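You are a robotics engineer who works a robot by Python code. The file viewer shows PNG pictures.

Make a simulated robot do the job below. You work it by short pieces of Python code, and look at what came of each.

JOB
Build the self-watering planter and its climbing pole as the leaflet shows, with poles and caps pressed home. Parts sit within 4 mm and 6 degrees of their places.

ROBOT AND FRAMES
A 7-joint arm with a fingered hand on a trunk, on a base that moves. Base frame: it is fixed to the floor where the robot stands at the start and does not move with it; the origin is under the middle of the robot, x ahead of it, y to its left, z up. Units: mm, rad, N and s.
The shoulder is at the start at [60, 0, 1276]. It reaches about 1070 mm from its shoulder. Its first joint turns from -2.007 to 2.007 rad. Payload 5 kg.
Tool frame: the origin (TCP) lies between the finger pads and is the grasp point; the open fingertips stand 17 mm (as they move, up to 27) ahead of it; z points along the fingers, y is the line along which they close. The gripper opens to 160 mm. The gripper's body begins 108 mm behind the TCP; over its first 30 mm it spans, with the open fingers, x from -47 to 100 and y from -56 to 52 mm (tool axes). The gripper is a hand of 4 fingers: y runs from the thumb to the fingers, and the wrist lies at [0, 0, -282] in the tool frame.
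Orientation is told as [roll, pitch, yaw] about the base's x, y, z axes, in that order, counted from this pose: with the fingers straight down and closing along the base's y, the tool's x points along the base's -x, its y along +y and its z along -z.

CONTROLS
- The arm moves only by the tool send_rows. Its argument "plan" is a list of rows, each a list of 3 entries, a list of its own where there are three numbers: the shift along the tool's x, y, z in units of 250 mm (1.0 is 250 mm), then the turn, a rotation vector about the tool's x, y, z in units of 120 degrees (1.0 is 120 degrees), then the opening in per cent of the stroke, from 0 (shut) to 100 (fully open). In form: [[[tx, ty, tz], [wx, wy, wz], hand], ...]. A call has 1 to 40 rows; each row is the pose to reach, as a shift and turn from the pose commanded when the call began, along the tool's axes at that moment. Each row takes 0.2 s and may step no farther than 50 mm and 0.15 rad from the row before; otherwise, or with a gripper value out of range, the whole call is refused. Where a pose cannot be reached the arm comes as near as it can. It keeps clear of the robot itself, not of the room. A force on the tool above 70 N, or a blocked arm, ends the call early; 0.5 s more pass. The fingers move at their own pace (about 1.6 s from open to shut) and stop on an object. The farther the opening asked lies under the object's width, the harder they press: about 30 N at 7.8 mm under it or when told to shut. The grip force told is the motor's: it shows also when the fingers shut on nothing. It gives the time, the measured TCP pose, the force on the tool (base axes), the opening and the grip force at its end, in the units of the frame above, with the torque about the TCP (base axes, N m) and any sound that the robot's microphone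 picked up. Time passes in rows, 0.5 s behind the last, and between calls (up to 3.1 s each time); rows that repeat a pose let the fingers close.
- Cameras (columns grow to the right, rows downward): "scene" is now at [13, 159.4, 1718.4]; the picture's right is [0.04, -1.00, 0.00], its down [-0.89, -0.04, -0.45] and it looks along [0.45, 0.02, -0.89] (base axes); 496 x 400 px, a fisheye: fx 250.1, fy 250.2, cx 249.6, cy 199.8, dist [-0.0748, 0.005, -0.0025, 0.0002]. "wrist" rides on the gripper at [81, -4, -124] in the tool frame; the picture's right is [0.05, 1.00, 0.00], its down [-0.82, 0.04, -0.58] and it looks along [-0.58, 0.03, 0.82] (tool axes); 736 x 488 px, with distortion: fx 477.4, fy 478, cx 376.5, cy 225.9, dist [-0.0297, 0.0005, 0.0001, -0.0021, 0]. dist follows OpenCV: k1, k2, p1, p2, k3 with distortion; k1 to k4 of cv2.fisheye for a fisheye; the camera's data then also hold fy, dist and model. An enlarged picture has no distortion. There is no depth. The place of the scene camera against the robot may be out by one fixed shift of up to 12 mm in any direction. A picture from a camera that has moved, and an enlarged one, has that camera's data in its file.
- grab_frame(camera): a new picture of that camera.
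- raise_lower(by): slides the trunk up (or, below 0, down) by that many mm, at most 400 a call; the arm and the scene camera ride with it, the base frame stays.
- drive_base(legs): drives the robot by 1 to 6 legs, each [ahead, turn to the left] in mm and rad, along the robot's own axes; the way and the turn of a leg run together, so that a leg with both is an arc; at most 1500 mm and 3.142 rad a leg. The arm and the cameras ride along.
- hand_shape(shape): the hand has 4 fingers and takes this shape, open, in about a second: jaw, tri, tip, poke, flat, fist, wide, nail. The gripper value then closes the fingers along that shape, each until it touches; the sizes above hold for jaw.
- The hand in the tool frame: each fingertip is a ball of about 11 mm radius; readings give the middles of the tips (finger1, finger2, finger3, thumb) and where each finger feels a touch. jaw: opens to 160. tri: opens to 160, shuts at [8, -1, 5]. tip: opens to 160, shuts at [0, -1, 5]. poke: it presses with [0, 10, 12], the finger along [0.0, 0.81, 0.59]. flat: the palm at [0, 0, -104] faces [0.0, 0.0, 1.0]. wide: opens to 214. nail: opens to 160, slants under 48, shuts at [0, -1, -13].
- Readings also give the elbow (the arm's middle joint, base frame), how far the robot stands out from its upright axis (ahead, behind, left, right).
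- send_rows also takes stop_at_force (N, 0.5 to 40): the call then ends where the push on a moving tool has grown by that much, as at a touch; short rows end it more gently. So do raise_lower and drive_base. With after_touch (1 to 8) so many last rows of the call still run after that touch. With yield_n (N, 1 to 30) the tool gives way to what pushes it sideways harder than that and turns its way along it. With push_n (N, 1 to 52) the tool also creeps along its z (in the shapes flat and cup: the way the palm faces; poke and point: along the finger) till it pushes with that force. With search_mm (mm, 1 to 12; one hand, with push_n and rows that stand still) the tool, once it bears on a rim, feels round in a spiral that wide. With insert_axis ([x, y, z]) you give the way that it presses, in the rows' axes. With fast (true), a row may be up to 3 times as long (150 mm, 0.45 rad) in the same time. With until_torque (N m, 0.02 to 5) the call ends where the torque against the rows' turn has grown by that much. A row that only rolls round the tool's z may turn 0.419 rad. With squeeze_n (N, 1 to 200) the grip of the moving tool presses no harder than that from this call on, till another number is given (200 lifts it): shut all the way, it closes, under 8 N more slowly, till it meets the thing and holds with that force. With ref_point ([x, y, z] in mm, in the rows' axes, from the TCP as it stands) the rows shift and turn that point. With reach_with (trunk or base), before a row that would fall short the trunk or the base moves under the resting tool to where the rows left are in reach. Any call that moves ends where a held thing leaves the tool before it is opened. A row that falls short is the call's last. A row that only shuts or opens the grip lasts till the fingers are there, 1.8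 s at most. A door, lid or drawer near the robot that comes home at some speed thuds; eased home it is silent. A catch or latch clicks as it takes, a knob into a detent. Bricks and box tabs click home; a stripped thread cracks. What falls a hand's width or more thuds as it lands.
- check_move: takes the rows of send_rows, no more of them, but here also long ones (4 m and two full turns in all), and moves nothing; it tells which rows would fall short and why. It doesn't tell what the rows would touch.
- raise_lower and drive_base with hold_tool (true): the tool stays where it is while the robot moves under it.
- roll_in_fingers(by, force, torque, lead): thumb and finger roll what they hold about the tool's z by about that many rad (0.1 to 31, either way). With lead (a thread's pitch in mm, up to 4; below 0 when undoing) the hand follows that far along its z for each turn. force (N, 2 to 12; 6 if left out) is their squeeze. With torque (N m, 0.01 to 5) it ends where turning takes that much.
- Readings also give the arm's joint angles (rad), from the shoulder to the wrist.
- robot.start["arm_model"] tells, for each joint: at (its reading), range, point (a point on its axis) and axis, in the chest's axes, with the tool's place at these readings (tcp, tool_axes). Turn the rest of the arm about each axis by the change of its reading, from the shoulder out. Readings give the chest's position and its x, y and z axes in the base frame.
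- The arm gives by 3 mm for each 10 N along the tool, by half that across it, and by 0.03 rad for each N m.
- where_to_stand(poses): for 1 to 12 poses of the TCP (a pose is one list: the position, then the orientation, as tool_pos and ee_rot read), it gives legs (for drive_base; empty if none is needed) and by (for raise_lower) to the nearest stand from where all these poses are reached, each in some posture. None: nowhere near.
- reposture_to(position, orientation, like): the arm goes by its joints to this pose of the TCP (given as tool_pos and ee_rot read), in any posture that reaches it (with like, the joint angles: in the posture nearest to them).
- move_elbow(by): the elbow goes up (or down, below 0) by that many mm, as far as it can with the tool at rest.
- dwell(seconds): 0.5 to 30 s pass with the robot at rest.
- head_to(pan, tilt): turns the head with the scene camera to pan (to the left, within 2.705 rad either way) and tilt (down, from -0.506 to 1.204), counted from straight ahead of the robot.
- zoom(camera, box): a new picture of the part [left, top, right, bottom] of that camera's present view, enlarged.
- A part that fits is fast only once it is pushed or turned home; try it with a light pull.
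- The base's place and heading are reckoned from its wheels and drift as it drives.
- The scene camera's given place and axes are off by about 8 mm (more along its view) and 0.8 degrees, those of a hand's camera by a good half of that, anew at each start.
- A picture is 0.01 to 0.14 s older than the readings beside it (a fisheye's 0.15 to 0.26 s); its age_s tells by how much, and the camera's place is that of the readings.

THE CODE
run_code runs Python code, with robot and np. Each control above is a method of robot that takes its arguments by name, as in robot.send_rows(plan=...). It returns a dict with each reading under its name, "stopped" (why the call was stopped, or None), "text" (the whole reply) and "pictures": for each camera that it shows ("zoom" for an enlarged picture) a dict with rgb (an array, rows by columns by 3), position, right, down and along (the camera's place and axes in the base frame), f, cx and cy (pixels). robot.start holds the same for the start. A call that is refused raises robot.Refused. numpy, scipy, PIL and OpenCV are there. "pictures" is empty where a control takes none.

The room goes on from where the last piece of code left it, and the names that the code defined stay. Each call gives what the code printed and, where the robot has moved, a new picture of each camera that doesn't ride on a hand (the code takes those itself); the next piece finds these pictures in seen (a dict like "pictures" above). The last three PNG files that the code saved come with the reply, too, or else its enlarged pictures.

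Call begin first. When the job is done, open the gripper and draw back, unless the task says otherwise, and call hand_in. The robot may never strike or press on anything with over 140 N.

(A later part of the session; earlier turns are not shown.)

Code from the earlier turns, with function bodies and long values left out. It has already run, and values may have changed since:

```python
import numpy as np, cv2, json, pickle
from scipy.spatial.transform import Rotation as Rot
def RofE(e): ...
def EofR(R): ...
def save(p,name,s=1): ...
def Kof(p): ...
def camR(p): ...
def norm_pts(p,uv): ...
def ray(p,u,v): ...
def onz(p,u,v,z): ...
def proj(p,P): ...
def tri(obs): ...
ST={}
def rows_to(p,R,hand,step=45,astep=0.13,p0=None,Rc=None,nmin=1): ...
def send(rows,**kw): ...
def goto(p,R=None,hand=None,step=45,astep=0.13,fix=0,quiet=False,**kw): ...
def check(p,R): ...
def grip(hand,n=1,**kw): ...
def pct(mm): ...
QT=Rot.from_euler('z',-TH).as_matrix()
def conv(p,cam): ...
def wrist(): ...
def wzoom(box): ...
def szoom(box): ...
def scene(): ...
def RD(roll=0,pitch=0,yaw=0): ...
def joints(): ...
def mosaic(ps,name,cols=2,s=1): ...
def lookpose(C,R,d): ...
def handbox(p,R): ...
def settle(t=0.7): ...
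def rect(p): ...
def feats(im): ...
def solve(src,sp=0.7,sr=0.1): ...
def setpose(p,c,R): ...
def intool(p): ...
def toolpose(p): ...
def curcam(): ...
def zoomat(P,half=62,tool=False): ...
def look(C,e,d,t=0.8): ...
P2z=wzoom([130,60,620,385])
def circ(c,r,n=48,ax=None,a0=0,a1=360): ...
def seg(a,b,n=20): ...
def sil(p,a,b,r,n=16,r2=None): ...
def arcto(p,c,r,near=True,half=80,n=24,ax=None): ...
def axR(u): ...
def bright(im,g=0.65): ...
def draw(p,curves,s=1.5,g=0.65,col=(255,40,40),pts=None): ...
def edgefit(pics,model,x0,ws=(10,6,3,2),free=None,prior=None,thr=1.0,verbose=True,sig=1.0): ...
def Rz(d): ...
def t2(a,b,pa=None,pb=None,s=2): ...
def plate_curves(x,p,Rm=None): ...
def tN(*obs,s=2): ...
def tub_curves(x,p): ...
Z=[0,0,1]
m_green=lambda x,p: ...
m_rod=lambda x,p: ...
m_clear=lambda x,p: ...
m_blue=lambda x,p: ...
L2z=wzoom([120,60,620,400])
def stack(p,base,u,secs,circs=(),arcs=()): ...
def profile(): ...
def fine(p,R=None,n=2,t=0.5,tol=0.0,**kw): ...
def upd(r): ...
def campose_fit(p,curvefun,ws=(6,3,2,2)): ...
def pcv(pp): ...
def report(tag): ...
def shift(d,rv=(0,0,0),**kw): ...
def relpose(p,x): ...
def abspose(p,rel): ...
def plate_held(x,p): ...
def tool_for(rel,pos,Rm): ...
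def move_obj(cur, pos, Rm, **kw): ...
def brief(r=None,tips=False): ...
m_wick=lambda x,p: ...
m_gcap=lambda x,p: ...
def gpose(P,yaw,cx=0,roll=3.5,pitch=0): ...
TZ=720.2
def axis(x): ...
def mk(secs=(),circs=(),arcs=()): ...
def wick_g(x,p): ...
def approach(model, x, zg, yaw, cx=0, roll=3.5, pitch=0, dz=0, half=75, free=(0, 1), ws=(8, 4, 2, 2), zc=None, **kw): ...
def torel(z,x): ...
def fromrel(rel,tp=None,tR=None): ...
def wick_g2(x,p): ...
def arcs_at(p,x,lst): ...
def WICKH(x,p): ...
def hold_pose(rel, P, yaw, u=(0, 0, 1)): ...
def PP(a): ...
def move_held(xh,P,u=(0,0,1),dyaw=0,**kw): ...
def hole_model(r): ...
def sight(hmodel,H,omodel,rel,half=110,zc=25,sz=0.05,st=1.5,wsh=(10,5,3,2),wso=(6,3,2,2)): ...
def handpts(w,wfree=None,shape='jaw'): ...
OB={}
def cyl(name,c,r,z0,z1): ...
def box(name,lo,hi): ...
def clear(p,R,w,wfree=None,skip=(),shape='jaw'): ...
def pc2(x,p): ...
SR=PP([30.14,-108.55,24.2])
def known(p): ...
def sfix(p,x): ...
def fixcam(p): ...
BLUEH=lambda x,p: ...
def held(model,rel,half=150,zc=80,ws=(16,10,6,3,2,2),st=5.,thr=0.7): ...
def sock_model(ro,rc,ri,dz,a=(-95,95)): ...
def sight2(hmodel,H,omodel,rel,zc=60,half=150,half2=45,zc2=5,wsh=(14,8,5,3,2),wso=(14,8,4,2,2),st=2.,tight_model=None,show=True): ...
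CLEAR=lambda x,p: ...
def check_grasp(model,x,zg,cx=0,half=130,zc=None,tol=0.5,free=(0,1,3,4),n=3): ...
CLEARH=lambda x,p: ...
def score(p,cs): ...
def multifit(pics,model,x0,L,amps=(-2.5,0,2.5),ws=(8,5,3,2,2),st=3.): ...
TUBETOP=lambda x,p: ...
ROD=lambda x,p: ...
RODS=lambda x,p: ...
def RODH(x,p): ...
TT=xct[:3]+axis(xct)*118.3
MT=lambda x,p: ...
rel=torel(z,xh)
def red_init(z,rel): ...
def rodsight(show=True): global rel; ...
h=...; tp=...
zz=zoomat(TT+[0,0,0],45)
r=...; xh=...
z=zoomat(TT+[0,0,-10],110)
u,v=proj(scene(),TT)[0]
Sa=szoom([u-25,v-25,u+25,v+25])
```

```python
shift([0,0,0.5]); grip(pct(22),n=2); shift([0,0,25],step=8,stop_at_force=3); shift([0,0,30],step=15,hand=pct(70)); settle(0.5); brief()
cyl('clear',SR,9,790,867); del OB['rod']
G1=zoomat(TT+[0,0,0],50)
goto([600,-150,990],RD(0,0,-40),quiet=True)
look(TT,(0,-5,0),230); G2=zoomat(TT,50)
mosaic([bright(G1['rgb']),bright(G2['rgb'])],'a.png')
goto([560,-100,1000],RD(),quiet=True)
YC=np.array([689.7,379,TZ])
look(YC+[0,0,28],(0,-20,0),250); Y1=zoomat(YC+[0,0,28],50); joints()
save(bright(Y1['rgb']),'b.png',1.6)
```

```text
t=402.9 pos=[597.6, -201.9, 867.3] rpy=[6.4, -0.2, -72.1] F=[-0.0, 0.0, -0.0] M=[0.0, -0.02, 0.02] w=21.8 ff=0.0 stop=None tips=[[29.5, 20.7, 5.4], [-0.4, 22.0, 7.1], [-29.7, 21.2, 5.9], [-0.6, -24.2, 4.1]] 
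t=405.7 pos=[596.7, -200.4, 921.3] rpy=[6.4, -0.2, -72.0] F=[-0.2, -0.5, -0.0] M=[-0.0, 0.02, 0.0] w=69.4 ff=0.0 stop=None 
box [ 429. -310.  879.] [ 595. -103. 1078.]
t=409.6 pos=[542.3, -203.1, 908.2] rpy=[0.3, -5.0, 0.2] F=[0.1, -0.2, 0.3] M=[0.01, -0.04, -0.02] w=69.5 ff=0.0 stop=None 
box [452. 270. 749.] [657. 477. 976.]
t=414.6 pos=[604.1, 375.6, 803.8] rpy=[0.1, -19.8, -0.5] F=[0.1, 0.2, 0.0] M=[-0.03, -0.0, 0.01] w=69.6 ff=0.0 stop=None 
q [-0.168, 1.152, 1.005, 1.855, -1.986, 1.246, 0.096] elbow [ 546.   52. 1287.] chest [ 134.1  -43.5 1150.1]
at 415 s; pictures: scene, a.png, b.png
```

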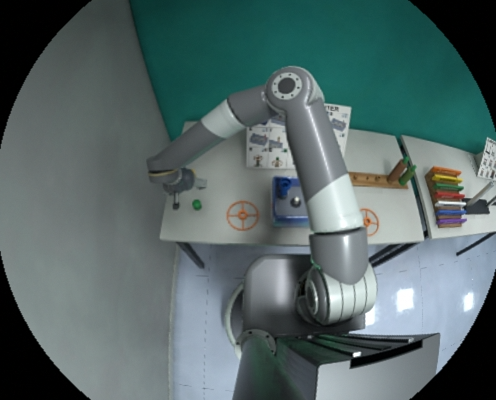

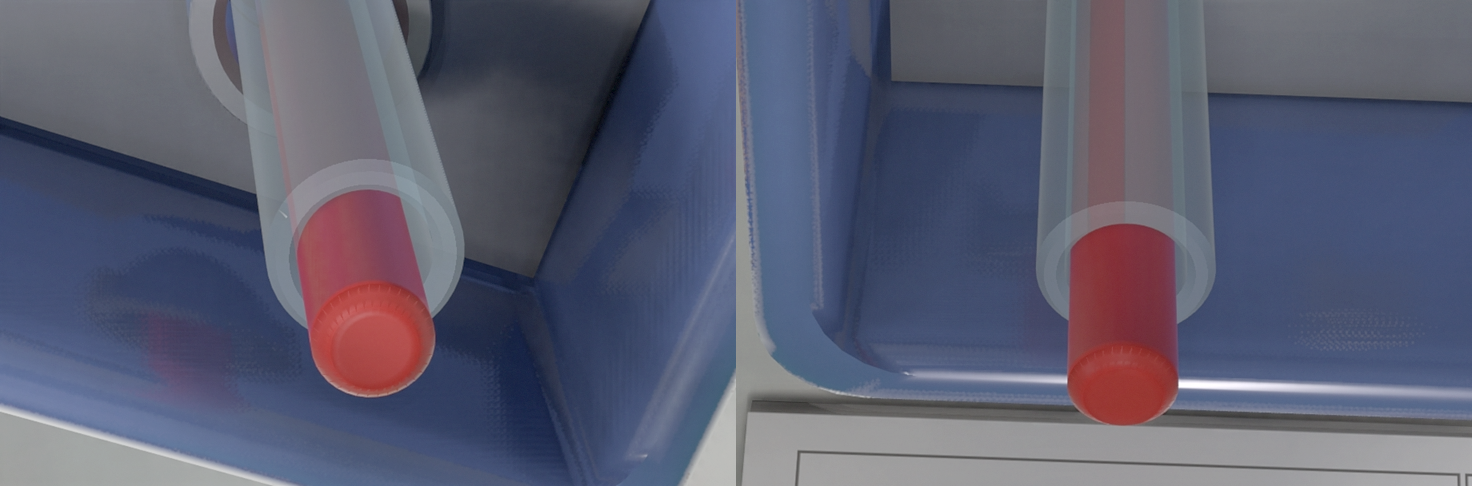

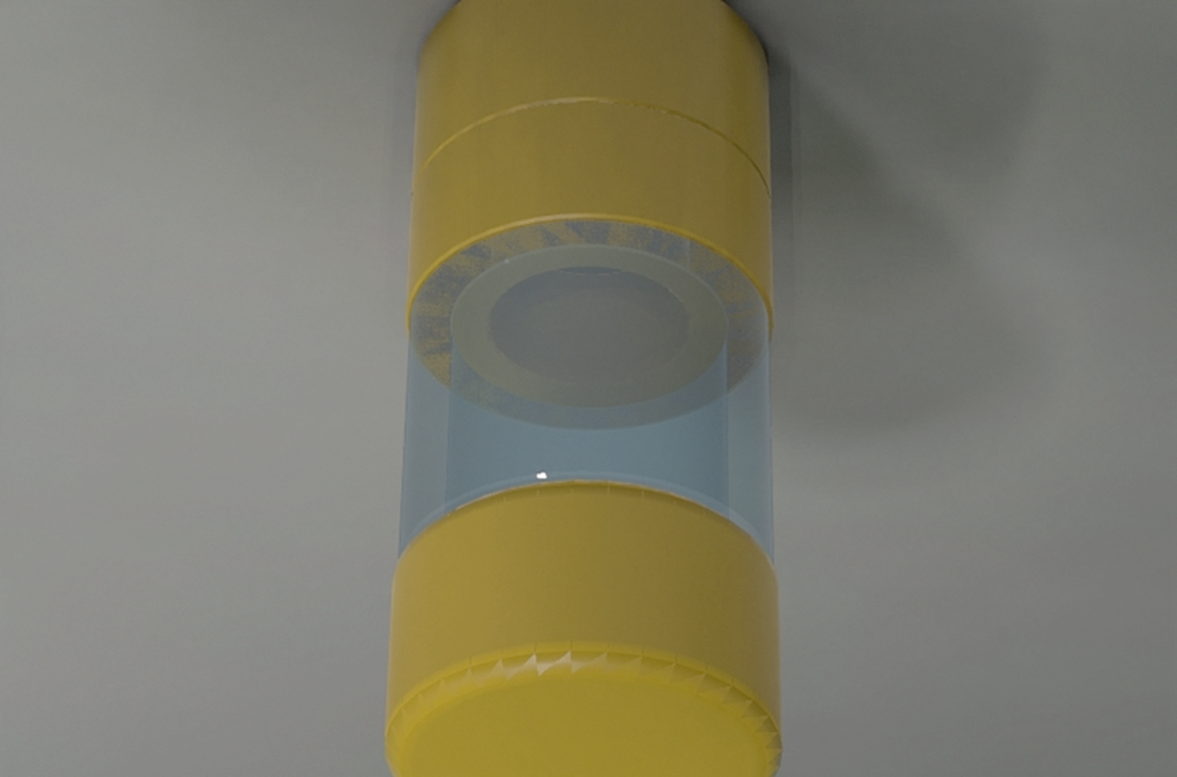

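```python
Y1b=zoomat(YC+[0,0,28],75)
def ycg(x,p): return stack(p,[x[0],x[1],TZ],Z,[(2,50,x[2])],arcs=[(0.3,x[2],True),(x[3],x[2],False)]+([(x[4],x[2],True),(x[5],x[2],True),(x[6],x[2],True)] if p is Y1b else []))
yg=edgefit([Y1b,P2z,L2z],ycg,[689.7,379,12.05,55,12,23,44],ws=(8,5,3,2))
gt=edgefit([G1,G2],lambda x,p:[circ(x[:3],8.97,40,None,*(np.degrees(np.arctan2(*(p['position']-x[:3])[1::-1]))+np.array([-120,120])))]+[arcto(p,x[3:6],5.03,False,85)],np.r_[TT,TT+[0,0,17.5]],ws=(25,14,8,4,2))
mosaic([draw(Y1b,ycg(yg,Y1b),1),draw(G2,[circ(gt[:3],8.97),circ(gt[3:6],5.03)],1),draw(G1,[circ(gt[:3],8.97),circ(gt[3:6],5.03)],1)],'a.png')
cyl('ycap',YC,12,720,776); cyl('gcap',[560.9,344.8],17,720,758); box('table',[420,-660,600],[1030,485,720.2])
def pathclear(p,R,w=None,skip=(),held=None):
    w=ST['hand']*1.6 if w is None else w; rv=Rot.from_matrix(ST['R'].T@R).as_rotvec(); out=[]
    for t in np.linspace(0,1,25):
        out.append(clear(ST['p']+(np.array(p)-ST['p'])*t,ST['R']@Rot.from_rotvec(rv*t).as_matrix(),w,skip=skip)[0])
    return min(out,key=lambda a:a[1])
def sgoto(p,R=None,skip=(),lim=8,**kw):
    R=ST['R'] if R is None else R
    c=pathclear(p,R,max(ST['hand'],kw.get('hand') or 0)*1.6,skip)
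    assert c[1]>lim,('path too close',c)
    return goto(p,R,**kw)
```

```text
fit [689.96, 378.88, 12.32, 55.86, 12.0, 22.55, 43.23] med 0.34 n ['124/125', '68/68', '50/68']
fit [599.36, -199.65, 851.99, 599.05, -201.19, 869.88] med 0.46 n ['46/66', '54/66']
at 415 s; pictures: a.png
```

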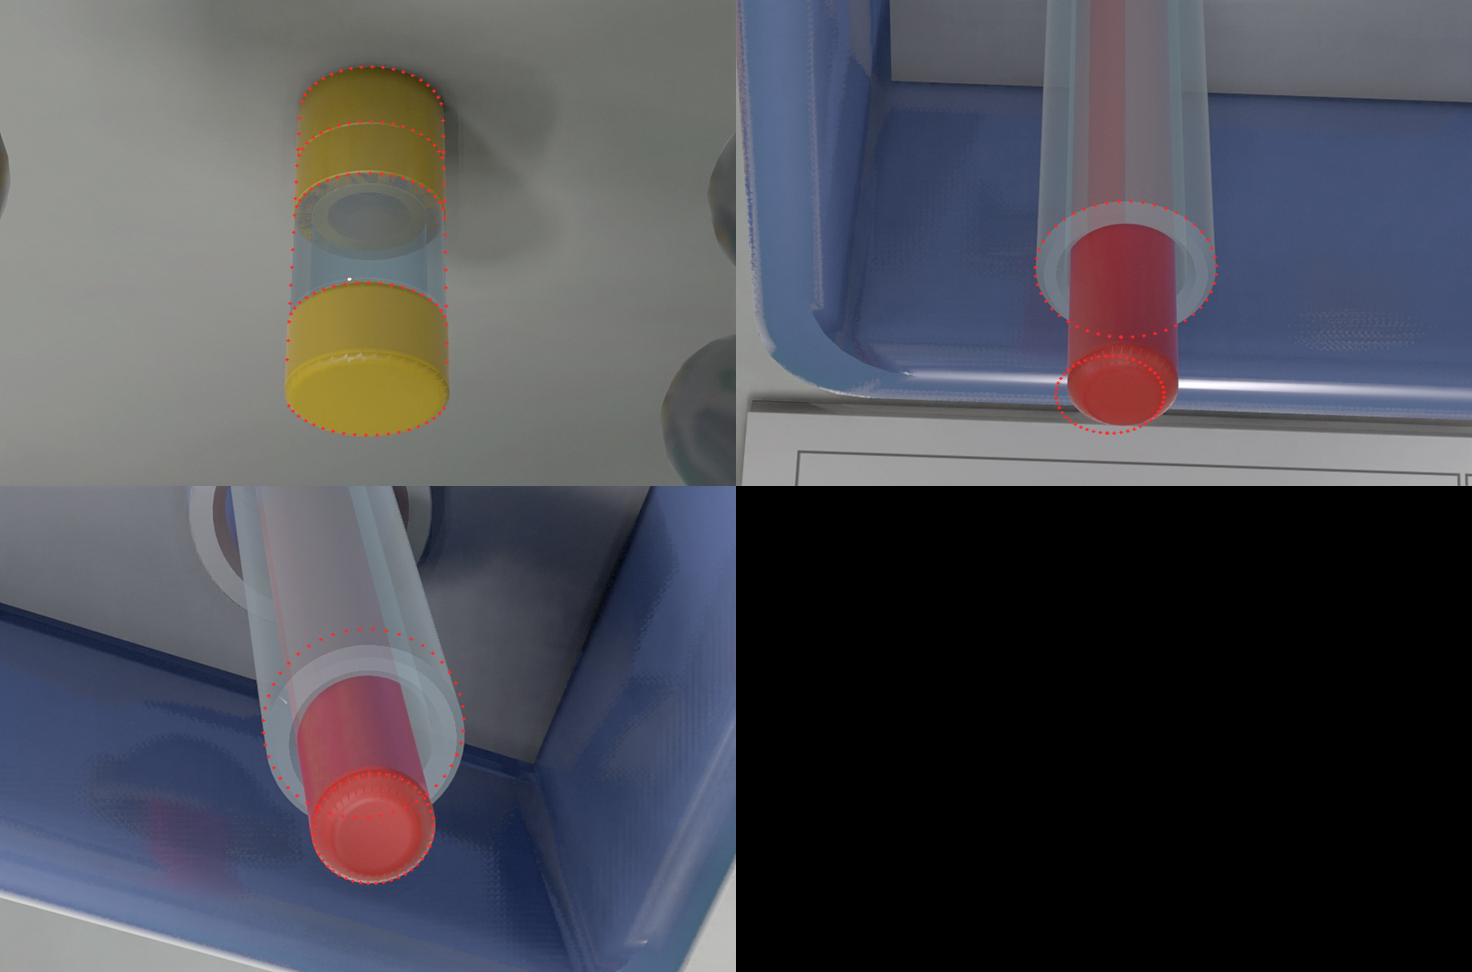

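```python
print('tube top',tri([(G1,367,247),(G2,390,265)]),'rod top',tri([(G1,372,340),(G2,387,384)]))
YCAP=lambda x,p: stack(p,x[:3],axis(x),[(2,20,12.2),(45,54,12.2)],arcs=[(0.3,12.2,True),(55.6,12.2,False),(22.5,12.2,True),(43.2,12.2,True)])
xy=np.array([689.9,378.9,TZ,0,0])
p,R=gpose([xy[0],xy[1],768],0,roll=6)
sgoto(ST['p']+[0,0,50],hand=pct(46),quiet=True); sgoto(p+[0,0,55],R,step=25); settle()
xy,z1=approach(YCAP,xy,768,0,roll=6,half=90,zc=750,ws=(10,6,3,2),dz=10,stop_at_force=3,step=10)
xy,z2=approach(YCAP,xy,768,0,roll=6,half=100,zc=750,ws=(10,6,3,2),stop_at_force=3,step=5)
xy,z3,rel0=check_grasp(YCAP,xy,768,half=110,zc=755,free=(0,1),n=2,tol=0.7); print(xy,rel0)
save(draw(z3,YCAP(xy,z3),1.5),'a.png')
```

```text
tube top (array([ 599.72, -200.01,  851.31]), [0.56, 0.56]) rod top (array([ 598.54, -200.48,  869.57]), [0.67, 0.67])
t=416.8 pos=[689.5, 376.6, 828.0] rpy=[5.8, 0.2, -0.1] F=[-0.4, 0.1, 0.3] M=[0.01, -0.0, -0.02] w=46.5 ff=0.0 stop=None 
fit [689.77, 379.71, 720.2, 0.0, 0.0] med 0.77 n ['133/136']
 tool err [ -1.7   2.7 -45.1] part in tool [ 0.8 -2.7 59.9]
t=420.1 pos=[690.1, 380.7, 785.5] rpy=[5.8, -0.1, 0.3] F=[-0.1, 0.2, -0.1] M=[0.01, 0.01, -0.02] w=46.4 ff=0.1 stop=None 
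fit [689.1, 378.97, 720.2, 0.0, 0.0] med 0.92 n ['128/136']
 tool err [ -1.   -1.9 -11.9] part in tool [ 0.  -2.8 16.4]
t=421.7 pos=[688.2, 379.4, 773.6] rpy=[6.4, 0.0, -0.2] F=[0.1, -0.4, -0.1] M=[0.01, -0.03, 0.01] w=46.4 ff=0.1 stop=None 
  grasp point in tool [-0.91  0.41  5.28]
[688.63 380.32 720.2    0.     0.  ] (array([-0.93, -4.86, 52.79]), array([ 0.  ,  0.11, -0.99]))
at 422 s; pictures: scene, a.png
```

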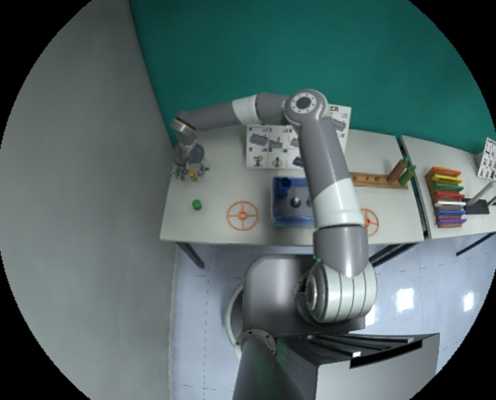

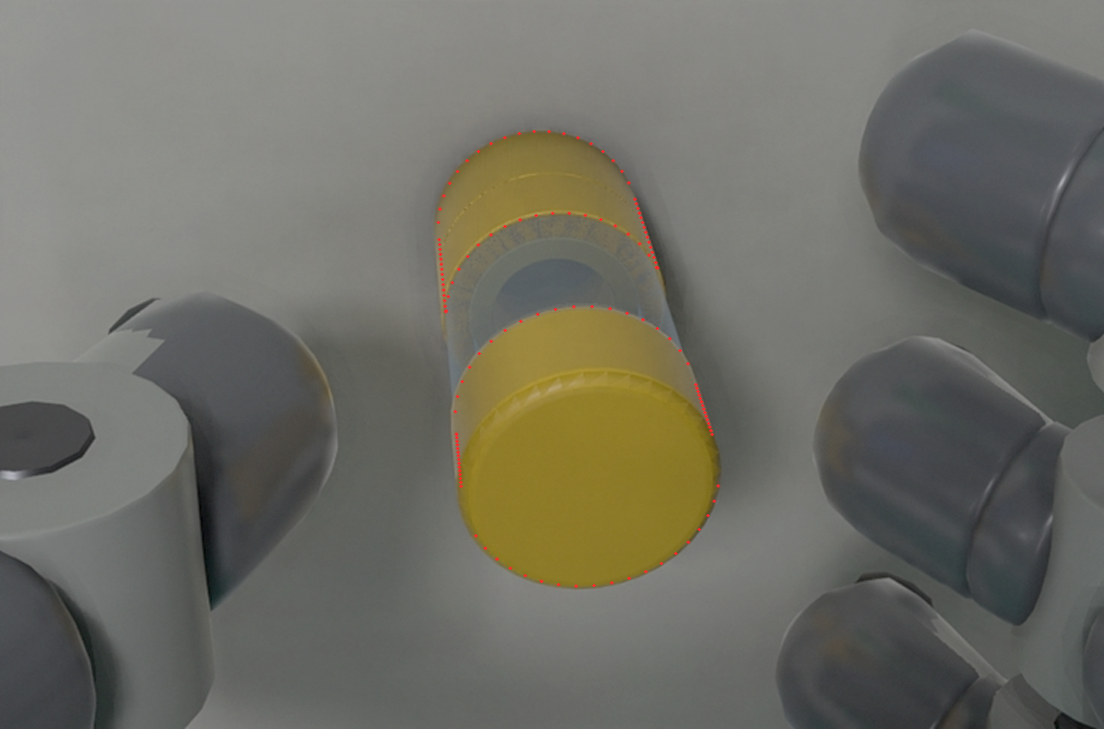

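```python
grip(pct(31)); grip(pct(8),n=4,squeeze_n=12); settle(0.7); brief(tips=True)
shift([0,0,25],step=8); settle(1.5); brief(tips=True)
def YCH(x,p):
    b=np.array(x[:3]);u=axis(x)
    return [sil(p,b+u*2,b+u*20,12.2,10)[0]]+arcs_at(p,x,[(55.6,12.2,110,250),(0.3,12.2,-40,75),(22.5,12.2,-50,75),(43.2,12.2,-65,65)])
xh,za=held(YCH,rel0,half=110,zc=35); rel=torel(za,xh); print(rel)
save(draw(za,YCH(xh,za),1.5),'a.png')
```

```text
t=422.9 pos=[688.3, 379.4, 773.6] rpy=[6.4, 0.0, -0.2] F=[-0.1, -0.2, 0.1] M=[0.01, -0.03, 0.01] w=32.1 ff=0.0 stop=None tips=[[29.7, 25.4, 5.8], [-0.3, 25.8, 6.5], [-30.4, 26.4, 6.3], [0.8, -28.3, 3.9]] 
t=424.3 pos=[688.3, 379.4, 773.6] rpy=[6.4, 0.0, -0.2] F=[0.1, -0.0, 0.2] M=[0.03, 0.0, 0.03] w=21.0 ff=11.5 stop=None tips=[[30.0, 15.6, 4.9], [-0.1, 23.6, 5.8], [-29.9, 15.0, 4.4], [-0.2, -20.0, 3.3]] {'touch': [None, [-0.5, 15.3, 5.7], None, [0.0, -9.8, 4.0]]}
t=425.0 pos=[688.3, 379.4, 773.6] rpy=[6.4, 0.0, -0.2] F=[0.1, 0.0, 0.3] M=[0.01, 0.02, 0.01] w=20.7 ff=12.0 stop=None tips=[[30.0, 15.6, 4.9], [-0.1, 23.6, 5.8], [-29.9, 15.0, 4.4], [-0.2, -20.0, 3.3]] {'touch': [None, [-0.9, 15.3, 5.3], None, [0.2, -10.0, 3.6]]}
t=427.7 pos=[688.2, 378.6, 797.7] rpy=[6.5, 0.0, -0.2] F=[-0.0, -0.1, -0.2] M=[0.02, 0.02, 0.02] w=20.7 ff=12.1 stop=None tips=[[30.0, 15.6, 4.9], [-0.1, 23.6, 5.8], [-29.9, 15.0, 4.4], [-0.2, -20.0, 3.3]] {'touch': [None, [-0.2, 15.5, 5.2], None, [0.0, -9.7, 4.1]]}
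fit [689.76, 380.07, 744.62, 0.61, 2.47] med 0.55 n ['97/98']
(array([-1.51, -5.  , 52.77]), array([-0.01,  0.15, -0.99]))
at 428 s; pictures: scene, a.png
```

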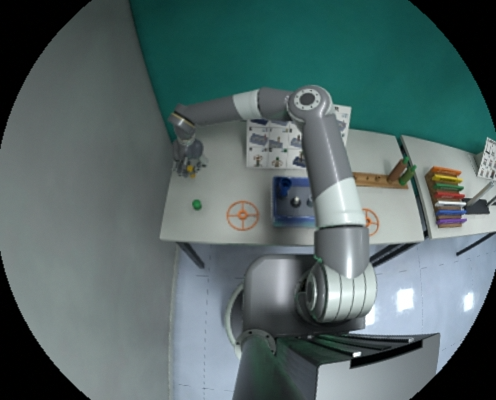

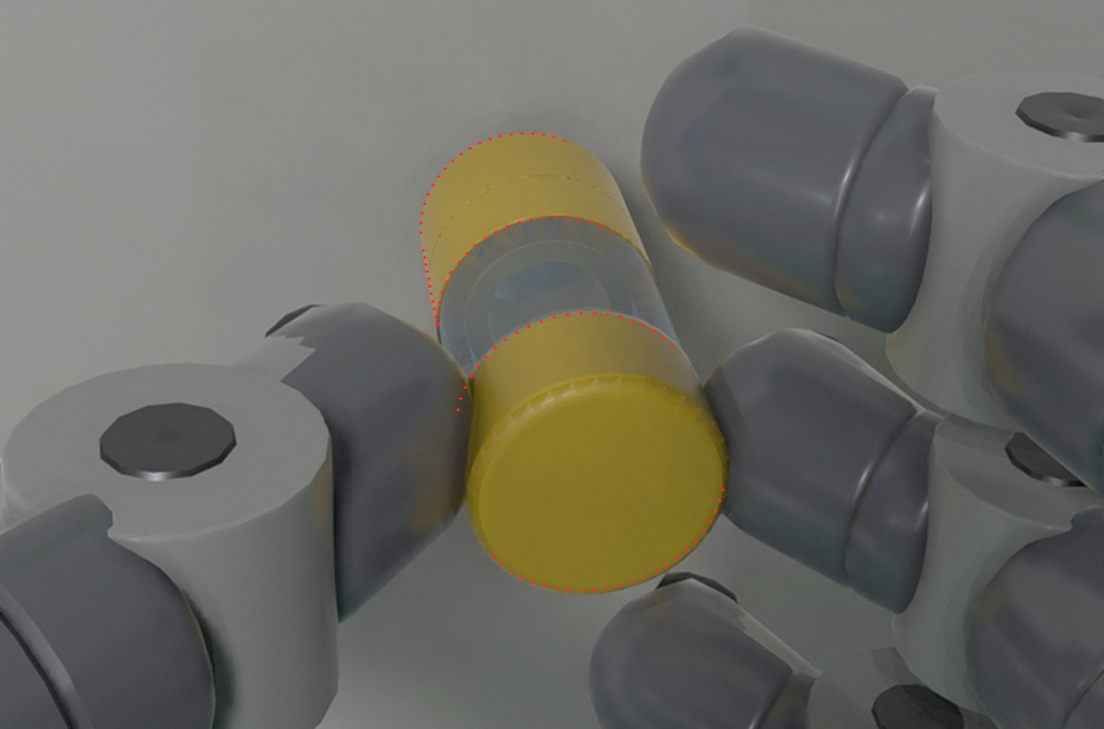

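```python
del OB['ycap']
TT=np.array([599.7,-200.5,850.7])
shift([0,0,165],step=25)
p,R=hold_pose(rel,np.r_[TT[:2],910],-72); print(check(p,R)[:100]); sgoto(p,R,step=25,quiet=True)
p,R=hold_pose(rel,np.r_[TT[:2],877],-72); goto(p,R,step=10,stop_at_force=2); settle(1); joints()
MT2=lambda x,p: arcs_at(p,np.r_[x[:3],0,0],[(0,8.97,-100,100),(0,6.5,-60,60)])+sil(p,np.array(x[:3])+[0,0,-25],np.array(x[:3])+[0,0,-2],8.97,10)
z,h,xh,tp=sight2(MT2,TT,YCH,rel,half=125,zc=45,half2=50,zc2=12,wso=(12,6,4,2,2),wsh=(25,14,8,4,2))
u,v=proj(scene(),TT+[0,0,20])[0]; Sa=szoom([u-21,v-21,u+21,v+21]); save(draw(Sa,YCAP(xh,Sa)+[circ(h[:3],9)],1.6),'b.png')
```

```text
every row is in reach
fingertips at the last pose, as now bent (base frame): [[624.0, 30.0, 964.0], 
t=436.8 pos=[596.3, -199.9, 928.1] rpy=[9.0, -0.3, -71.6] F=[-0.1, -0.9, -0.3] M=[-0.01, -0.01, -0.02] w=17.8 ff=11.9 stop=None 
q [1.593, 0.958, 1.45, 2.269, -1.487, 1.122, -0.065] elbow [ 227. -364. 1366.] chest [ 134.7  -44.1 1148.3]
fit [599.72, -201.2, 850.7] med 0.29 n ['61/77']
fit [602.23, -199.7, 875.26, -3.27, -1.43] med 0.52 n ['97/98', '63/98']
  part - target [ 2.51  1.5  24.56] tilt [-3.3 -1.4]
at 438 s; pictures: scene, a.png, b.png
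```

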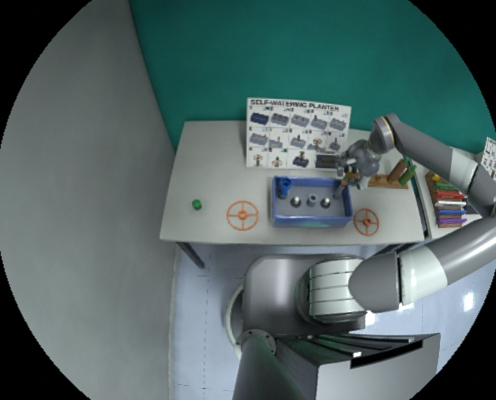

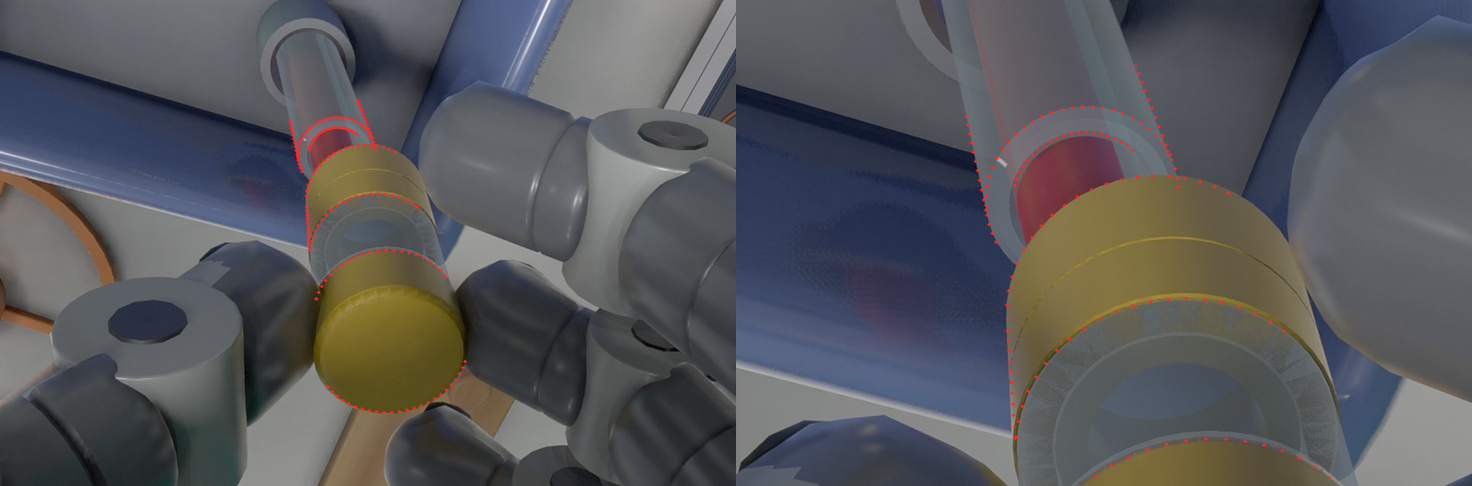

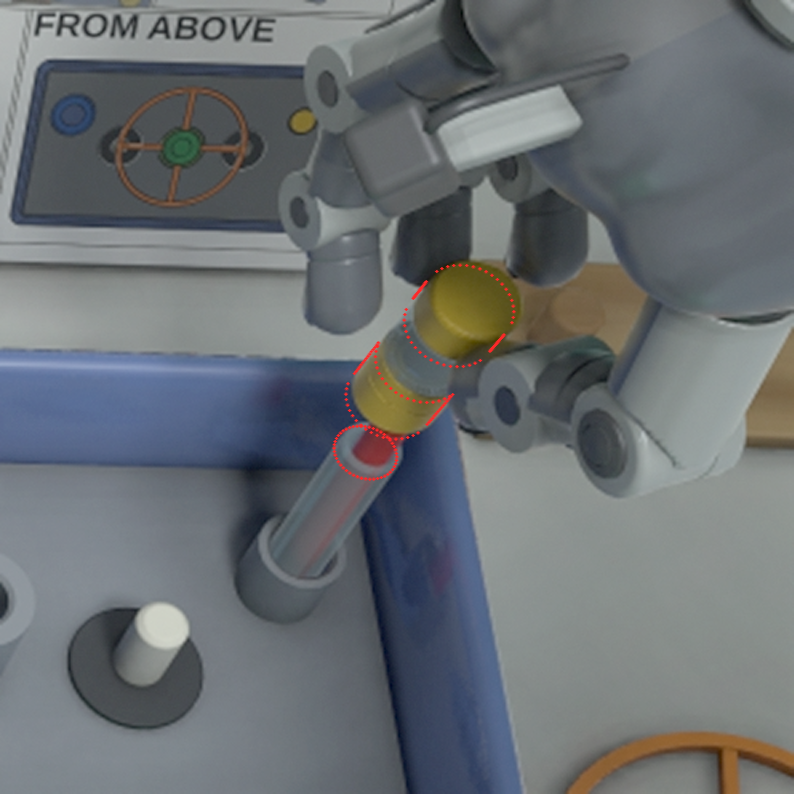

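```python
rel=torel(z,xh); U=np.array([0.012,0,1])
move_held(xh,h[:3]+[0,0,23],u=U,tp=tp,step=3); settle(0.8)
z,h,xh,tp=sight2(MT2,h[:3],YCH,rel,half=125,zc=45,half2=50,zc2=12,wso=(12,6,4,2,2),wsh=(14,8,4,2),show=False); rel=torel(z,xh)
r=move_held(xh,h[:3]+[0,0,13],u=U,tp=tp,step=2,stop_at_force=2); settle(0.8); brief()
MT3=lambda x,p: sil(p,np.array(x[:3])+[-0.3,0,-28],np.array(x[:3])+[-0.1,0,-8],8.97,10)+arcs_at(p,np.r_[x[:3],0,0],[(0,8.97,-50,50)])
z,h,xh,tp=sight2(MT3,h[:3],YCH,rel,half=125,zc=35,half2=50,zc2=5,wso=(12,6,4,2,2),wsh=(14,8,4,2)); rel=torel(z,xh)
Sa=szoom([u-21,v-21,u+21,v+21]); save(draw(Sa,[circ(h[:3],9)],1.6),'b.png')
```

```text
fit [599.92, -200.42, 850.7] med 0.27 n ['56/77']
fit [599.4, -199.85, 872.59, 0.64, -0.12] med 0.5 n ['97/98', '65/98']
  part - target [-0.52  0.57 21.89] tilt [ 0.6 -0.1]
t=441.4 pos=[597.5, -199.8, 918.3] rpy=[4.8, -0.5, -71.8] F=[-0.2, -0.2, 0.0] M=[-0.01, -0.03, -0.01] w=17.7 ff=12.6 stop=None 
fit [600.56, -200.94, 850.7] med 0.41 n ['39/39']
fit [599.6, -200.93, 864.21, 0.65, -0.05] med 0.45 n ['97/98', '64/98']
  part - target [-0.96  0.01 13.51] tilt [ 0.7 -0. ]
at 441 s; pictures: scene, a.png, b.png
```

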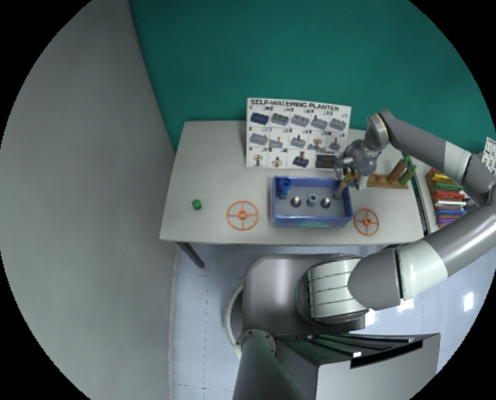

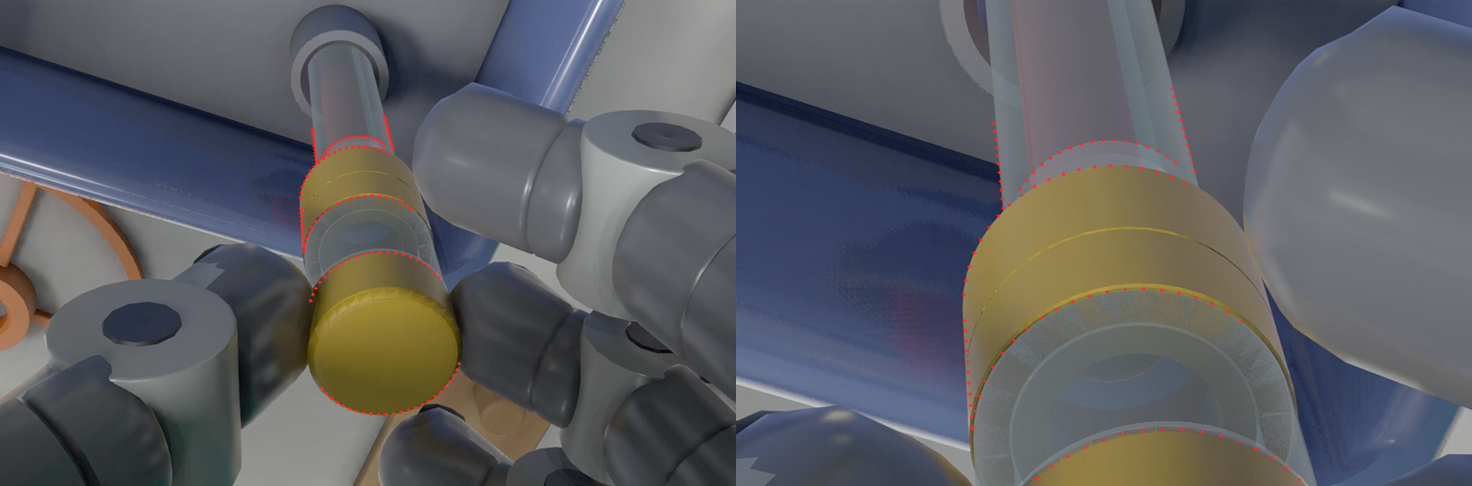

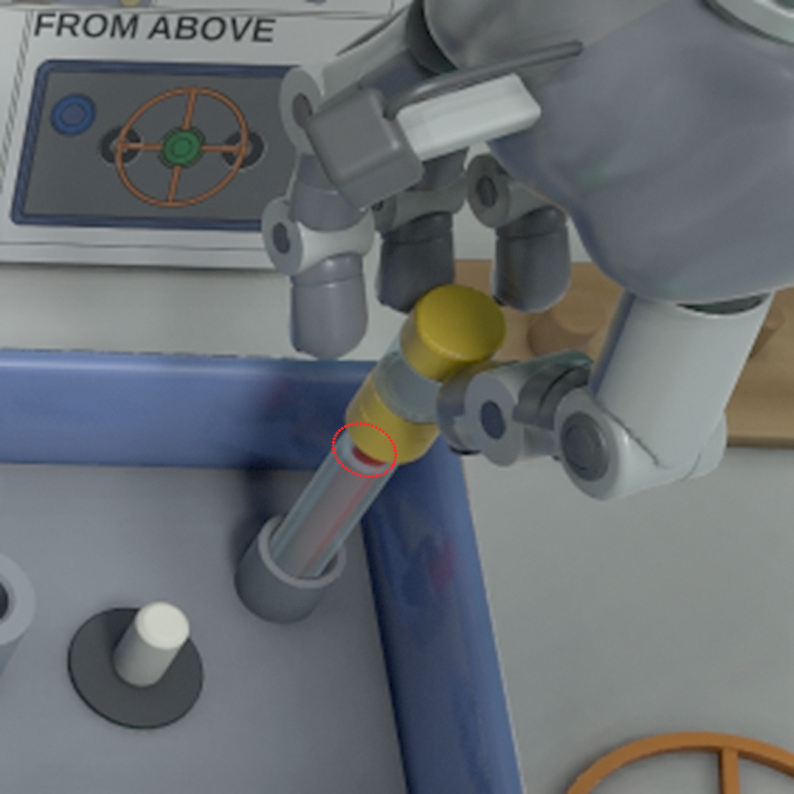

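```python
shift([0.7,0,-4]); settle(0.4)
r=shift([0,0,-24],step=2,stop_at_force=3); settle(0.6); brief(tips=True)
xh,za=held(YCH,rel,half=110,zc=25,ws=(8,4,2,2))
Sa=szoom([u-21,v-21,u+21,v+21]); mosaic([draw(za,YCH(xh,za),1),bright(Sa['rgb'])],'a.png')
```

```text
Traceback (most recent call last):
  File "code85", line 2, in <module>
    shift([0.7,0,-4]); settle(0.4)
                       ~~~~~~^^^^^
  File "code10", line 3, in settle
    return upd(robot.dwell(seconds=t))
               ~~~~~~~~~~~^^^^^^^^^^^
Refused: 0.4 is not a number from 0.5 to 30
at 442 s; pictures: scene
```

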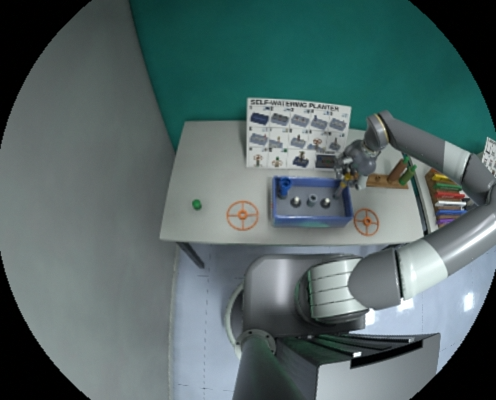

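```python
settle(0.5); brief()
r=shift([0,0,-24],step=2,stop_at_force=3); settle(0.6); brief(tips=True)
xh,za=held(YCH,rel,half=110,zc=25,ws=(8,4,2,2))
Sa=szoom([u-21,v-21,u+21,v+21]); mosaic([draw(za,YCH(xh,za),1),bright(Sa['rgb'])],'a.png')
```

```text
t=442.6 pos=[597.2, -199.7, 912.8] rpy=[4.8, -0.5, -71.8] F=[-0.3, 0.0, -0.3] M=[-0.04, 0.03, -0.05] w=17.7 ff=12.0 stop=None 
t=445.7 pos=[596.6, -198.5, 892.6] rpy=[4.8, -0.5, -71.8] F=[-0.5, -0.0, 1.8] M=[-0.01, -0.04, 0.04] w=16.0 ff=12.2 stop=stopped in row 13: the force on the tool changed by as much as was asked; the commanded pose now lies on the row's line, as far along as the tool got 
t=446.3 pos=[596.6, -198.6, 892.6] rpy=[4.8, -0.5, -71.8] F=[-0.1, 0.3, 1.5] M=[0.0, -0.02, 0.01] w=16.0 ff=12.3 stop=None tips=[[29.7, 13.3, 4.0], [-0.5, 22.6, 7.0], [-30.1, 11.4, 3.5], [-1.1, -20.0, 3.8]] {'touch': [None, [-0.6, 14.8, 5.7], None, [0.0, -10.1, 4.8]]}
fit [599.56, -200.0, 839.34, 1.68, 0.28] med 0.49 n ['97/98']
at 446 s; pictures: scene, a.png
```

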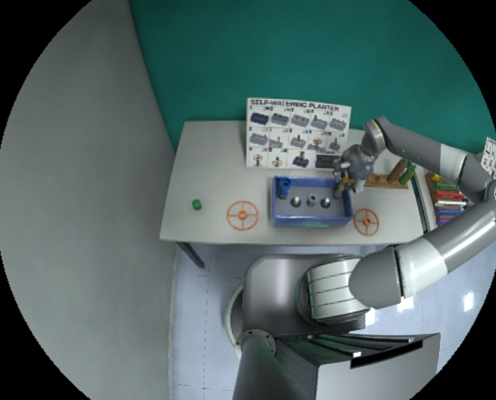

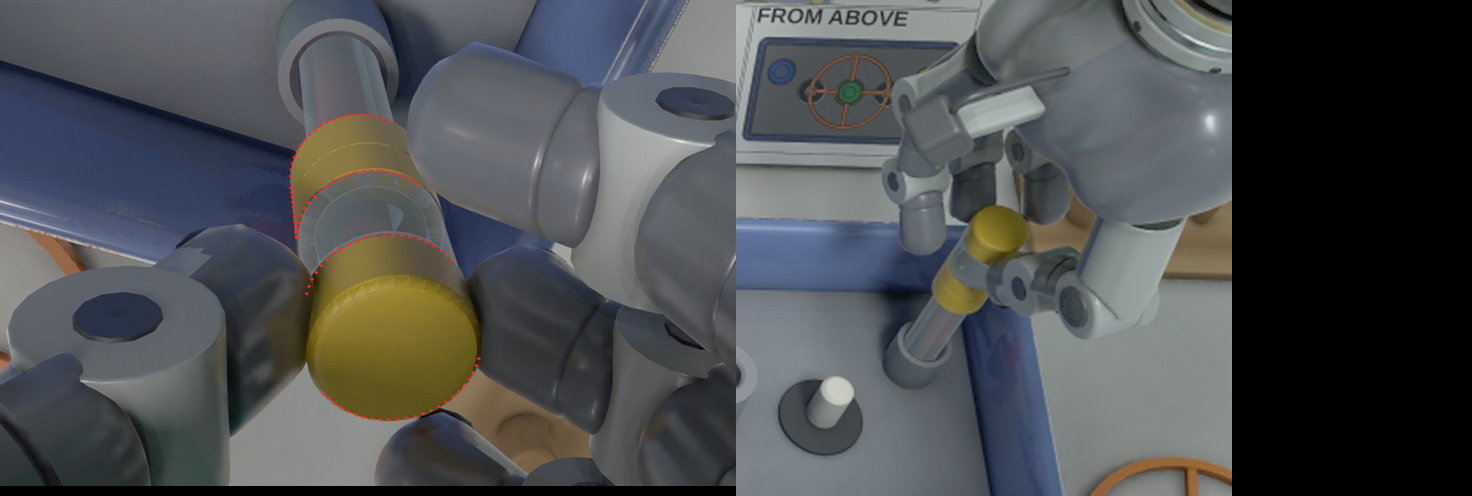

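```python
grip(pct(6),n=2,squeeze_n=22)
for i in range(5):
    r=shift([0,0,-1]); 
    if 'sound' in r['text'] or 'click' in r['text']: print(r['text'])
    settle(0.5); brief()
    if ST['r']['mean force'][2]>13: break
xh,za=held(YCH,rel,half=110,zc=25,ws=(10,6,4,2,2)); brief(tips=True)
save(draw(za,YCH(xh,za),1.2),'a.png')
```

```text
t=447.2 pos=[596.7, -198.6, 892.5] rpy=[5.0, -0.3, -71.8] F=[-0.1, 0.2, 1.1] M=[0.02, -0.05, 0.01] w=14.9 ff=21.9 stop=None tips=[[29.4, 7.9, 2.4], [-0.2, 24.0, 6.8], [-31.0, 6.9, 1.6], [-0.1, -17.8, 3.5]] {'touch': [None, [-0.8, 16.8, 5.8], None, [-0.1, -7.2, 4.8]]}
t=448.1 pos=[596.7, -198.6, 892.4] rpy=[5.0, -0.3, -71.8] F=[-0.2, 0.2, 2.7] M=[-0.0, -0.04, 0.0] w=14.6 ff=22.3 stop=None 
t=449.0 pos=[596.9, -198.6, 892.2] rpy=[5.0, -0.5, -71.8] F=[0.3, -0.1, 5.3] M=[0.03, -0.05, -0.03] w=14.6 ff=22.3 stop=None 
t=449.8 pos=[596.9, -198.6, 892.2] rpy=[5.0, -0.5, -71.8] F=[-0.1, 0.2, 5.1] M=[0.02, -0.05, -0.02] w=14.6 ff=22.3 stop=None 
t=450.7 pos=[597.9, -199.0, 892.5] rpy=[5.2, -0.5, -71.8] F=[-0.3, 0.0, 7.2] M=[-0.01, -0.05, 0.03] w=14.2 ff=22.0 stop=None 
t=451.6 pos=[597.2, -199.3, 891.7] rpy=[5.2, -0.5, -71.8] F=[0.0, -0.0, 10.1] M=[0.04, -0.09, 0.0] w=14.2 ff=21.6 stop=None 
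fit [600.53, -200.53, 838.07, 2.45, 0.85] med 0.41 n ['79/98']
t=451.6 pos=[597.2, -199.3, 891.7] rpy=[5.2, -0.5, -71.8] F=[0.0, -0.0, 10.1] M=[0.04, -0.09, 0.0] w=14.2 ff=21.6 stop=None tips=[[29.4, 7.9, 2.4], [-0.2, 24.0, 6.8], [-31.0, 6.9, 1.6], [0.1, -18.2, 3.1]] {'touch': [None, [-1.2, 17.1, 5.3], None, [0.0, -7.6, 4.9]]}
at 452 s; pictures: scene, a.png
```

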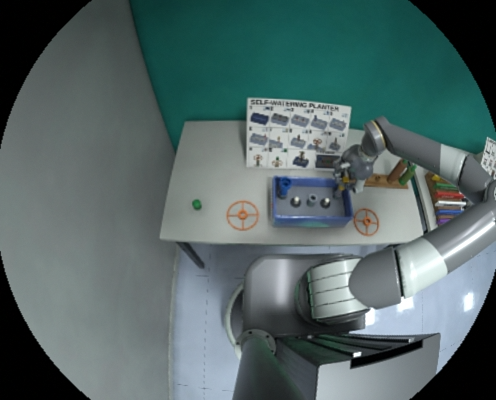

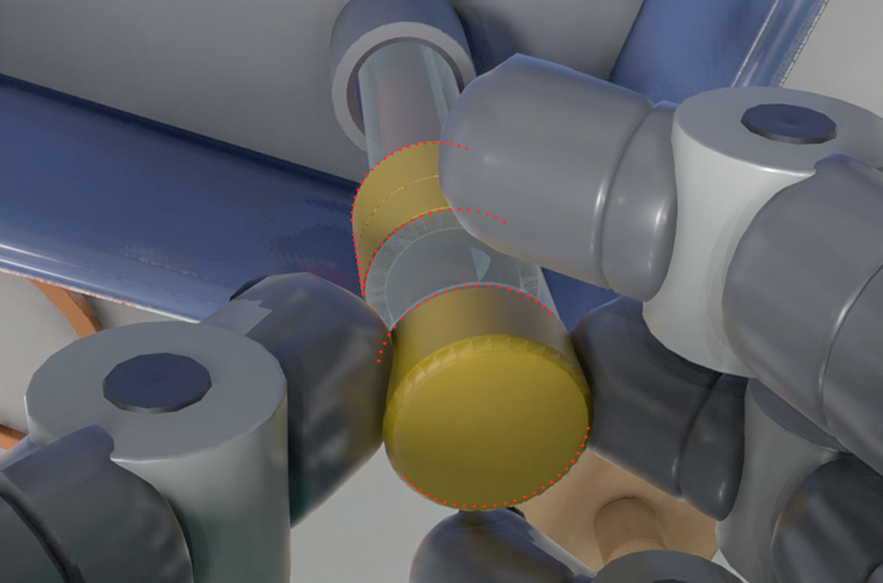

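```python
def push_steps(Fmax,n=10,d=1.0,lat=True):
    for i in range(n):
        F=QT@np.array(ST['r'].get('mean force',ST['r']['force']))
        r=shift([0,0,-d])
        ex=[l for l in r['text'].split('\n') if any(k in l for k in('sound','click','heard','thud','snap','crack'))]
        r=settle(0.5); ex+=[l for l in r['text'].split('\n') if any(k in l for k in('sound','click','heard','thud','snap','crack'))]
        brief(); 
        if ex: print('   >>',ex)
        if ST['r']['mean force'][2]>Fmax: break
grip(pct(4),n=2,squeeze_n=28)
push_steps(19,n=7)
xh,za=held(YCH,rel,half=110,zc=25,ws=(10,6,4,2,2)); brief(tips=True)
save(draw(za,YCH(xh,za),1.2),'a.png')
```

```text
t=452.2 pos=[597.1, -199.4, 891.6] rpy=[5.0, -0.5, -71.8] F=[-0.1, 0.1, 9.8] M=[0.04, -0.12, -0.01] w=12.5 ff=27.9 stop=None tips=[[30.2, 4.9, 1.2], [-0.2, 24.0, 6.8], [-30.4, 4.1, 2.2], [-0.2, -17.3, 2.7]] {'touch': [None, [-0.7, 17.3, 6.1], None, [-0.3, -8.2, 3.8]]}
t=453.0 pos=[597.1, -199.4, 891.5] rpy=[4.9, -0.5, -71.8] F=[-0.4, 0.1, 11.0] M=[0.01, -0.08, 0.03] w=12.5 ff=27.3 stop=None 
t=453.9 pos=[597.1, -199.3, 891.4] rpy=[5.0, -0.5, -71.8] F=[-0.9, -0.5, 13.1] M=[0.04, -0.11, 0.01] w=12.0 ff=28.2 stop=None 
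t=455.1 pos=[597.4, -200.3, 890.3] rpy=[5.0, -0.5, -71.8] F=[-1.8, 0.3, 16.4] M=[0.03, -0.1, 0.01] w=12.1 ff=28.5 stop=None 
t=455.8 pos=[597.4, -200.3, 890.3] rpy=[5.0, -0.5, -71.8] F=[-1.3, 0.4, 15.9] M=[0.03, -0.06, 0.03] w=12.1 ff=27.1 stop=None 
t=457.1 pos=[597.1, -199.8, 886.7] rpy=[5.0, -0.6, -71.7] F=[-1.0, 0.2, 8.8] M=[0.02, -0.05, 0.0] w=9.5 ff=22.5 stop=None 
t=458.4 pos=[595.8, -200.2, 885.5] rpy=[5.0, -0.6, -71.7] F=[-1.5, 0.1, 10.2] M=[0.04, -0.07, 0.01] w=10.2 ff=24.2 stop=None 
t=459.6 pos=[595.7, -200.1, 885.4] rpy=[5.0, -0.6, -71.7] F=[-1.3, 0.0, 13.4] M=[0.01, -0.09, -0.02] w=10.5 ff=24.4 stop=None 
fit [599.01, -200.74, 831.9, 0.04, 0.82] med 0.73 n ['59/98']
t=459.6 pos=[595.7, -200.1, 885.4] rpy=[5.0, -0.6, -71.7] F=[-1.3, 0.0, 13.4] M=[0.01, -0.09, -0.02] w=10.5 ff=24.4 stop=None tips=[[30.0, 5.2, 1.3], [0.0, 26.0, 9.3], [-30.7, 5.6, 1.9], [0.7, -11.4, 0.5]] {'touch': [None, [0.4, 24.2, 6.9], None, [-0.4, -1.2, 2.4]]}
at 460 s; pictures: scene, a.png
```

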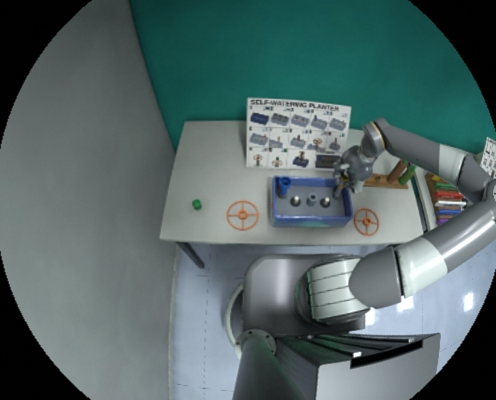

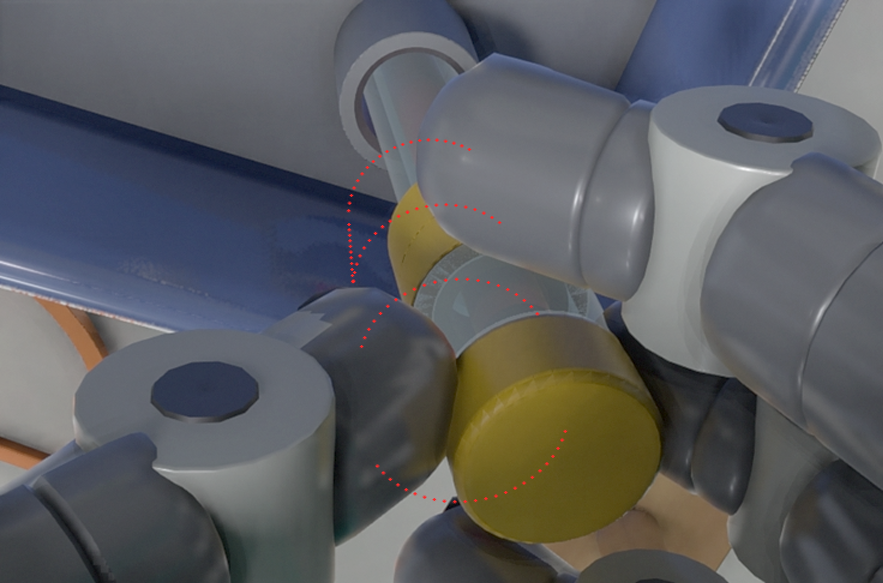

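```python
shift([0,0,4.5]); settle(0.5); brief()
grip(pct(44),n=2); settle(0.5); brief()
shift([0,0,30],step=10,stop_at_force=3); shift([0,0,20],hand=pct(100)); settle(0.8); brief()
G1=zoomat(TT+[0,0,0],110)
Sa=szoom([u-21,v-21,u+21,v+21])
sgoto([600,-170,990],RD(0,0,-40),quiet=True)
R=RD(0,-25,0); p=lookpose(TT+[0,0,10],R,230); print(p,pathclear(p,R),check(p,R)[:200])
mosaic([draw(G1,YCAP(np.r_[TT[:2],838.7,0,0],G1),1),bright(Sa['rgb'])],'a.png')
```

```text
t=460.8 pos=[596.2, -198.5, 886.9] rpy=[4.5, -0.5, -71.8] F=[-1.6, -0.4, 6.1] M=[-0.01, 0.09, 0.01] w=9.5 ff=21.0 stop=None 
t=463.2 pos=[595.6, -199.8, 886.7] rpy=[4.4, -0.4, -71.8] F=[-0.5, -0.3, 0.4] M=[-0.02, -0.0, 0.0] w=43.8 ff=0.1 stop=None tips=[[29.9, 31.2, 6.6], [-0.6, 32.9, 7.1], [-29.9, 32.3, 5.7], [-0.5, -33.9, 4.1]] 
t=463.7 pos=[595.6, -199.8, 886.7] rpy=[4.4, -0.4, -71.8] F=[0.0, -0.3, -0.3] M=[-0.03, 0.03, 0.01] w=43.8 ff=0.1 stop=None 
t=467.0 pos=[597.6, -200.5, 934.8] rpy=[4.8, -0.6, -71.7] F=[-0.0, -0.0, -0.0] M=[-0.03, 0.02, 0.02] w=96.5 ff=0.1 stop=None 
[ 525.97 -202.95  896.73] ('wallF', 50.4) would fall short: row 3 (row 3: joint 4 at its end (1 is at the shoulder); short by 32.0 mm and 0.209 rad; the last pose is in reach with the trunk moved by -150.0 mm; with reach_with the robot looks
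at 468 s; pictures: scene, a.png
```

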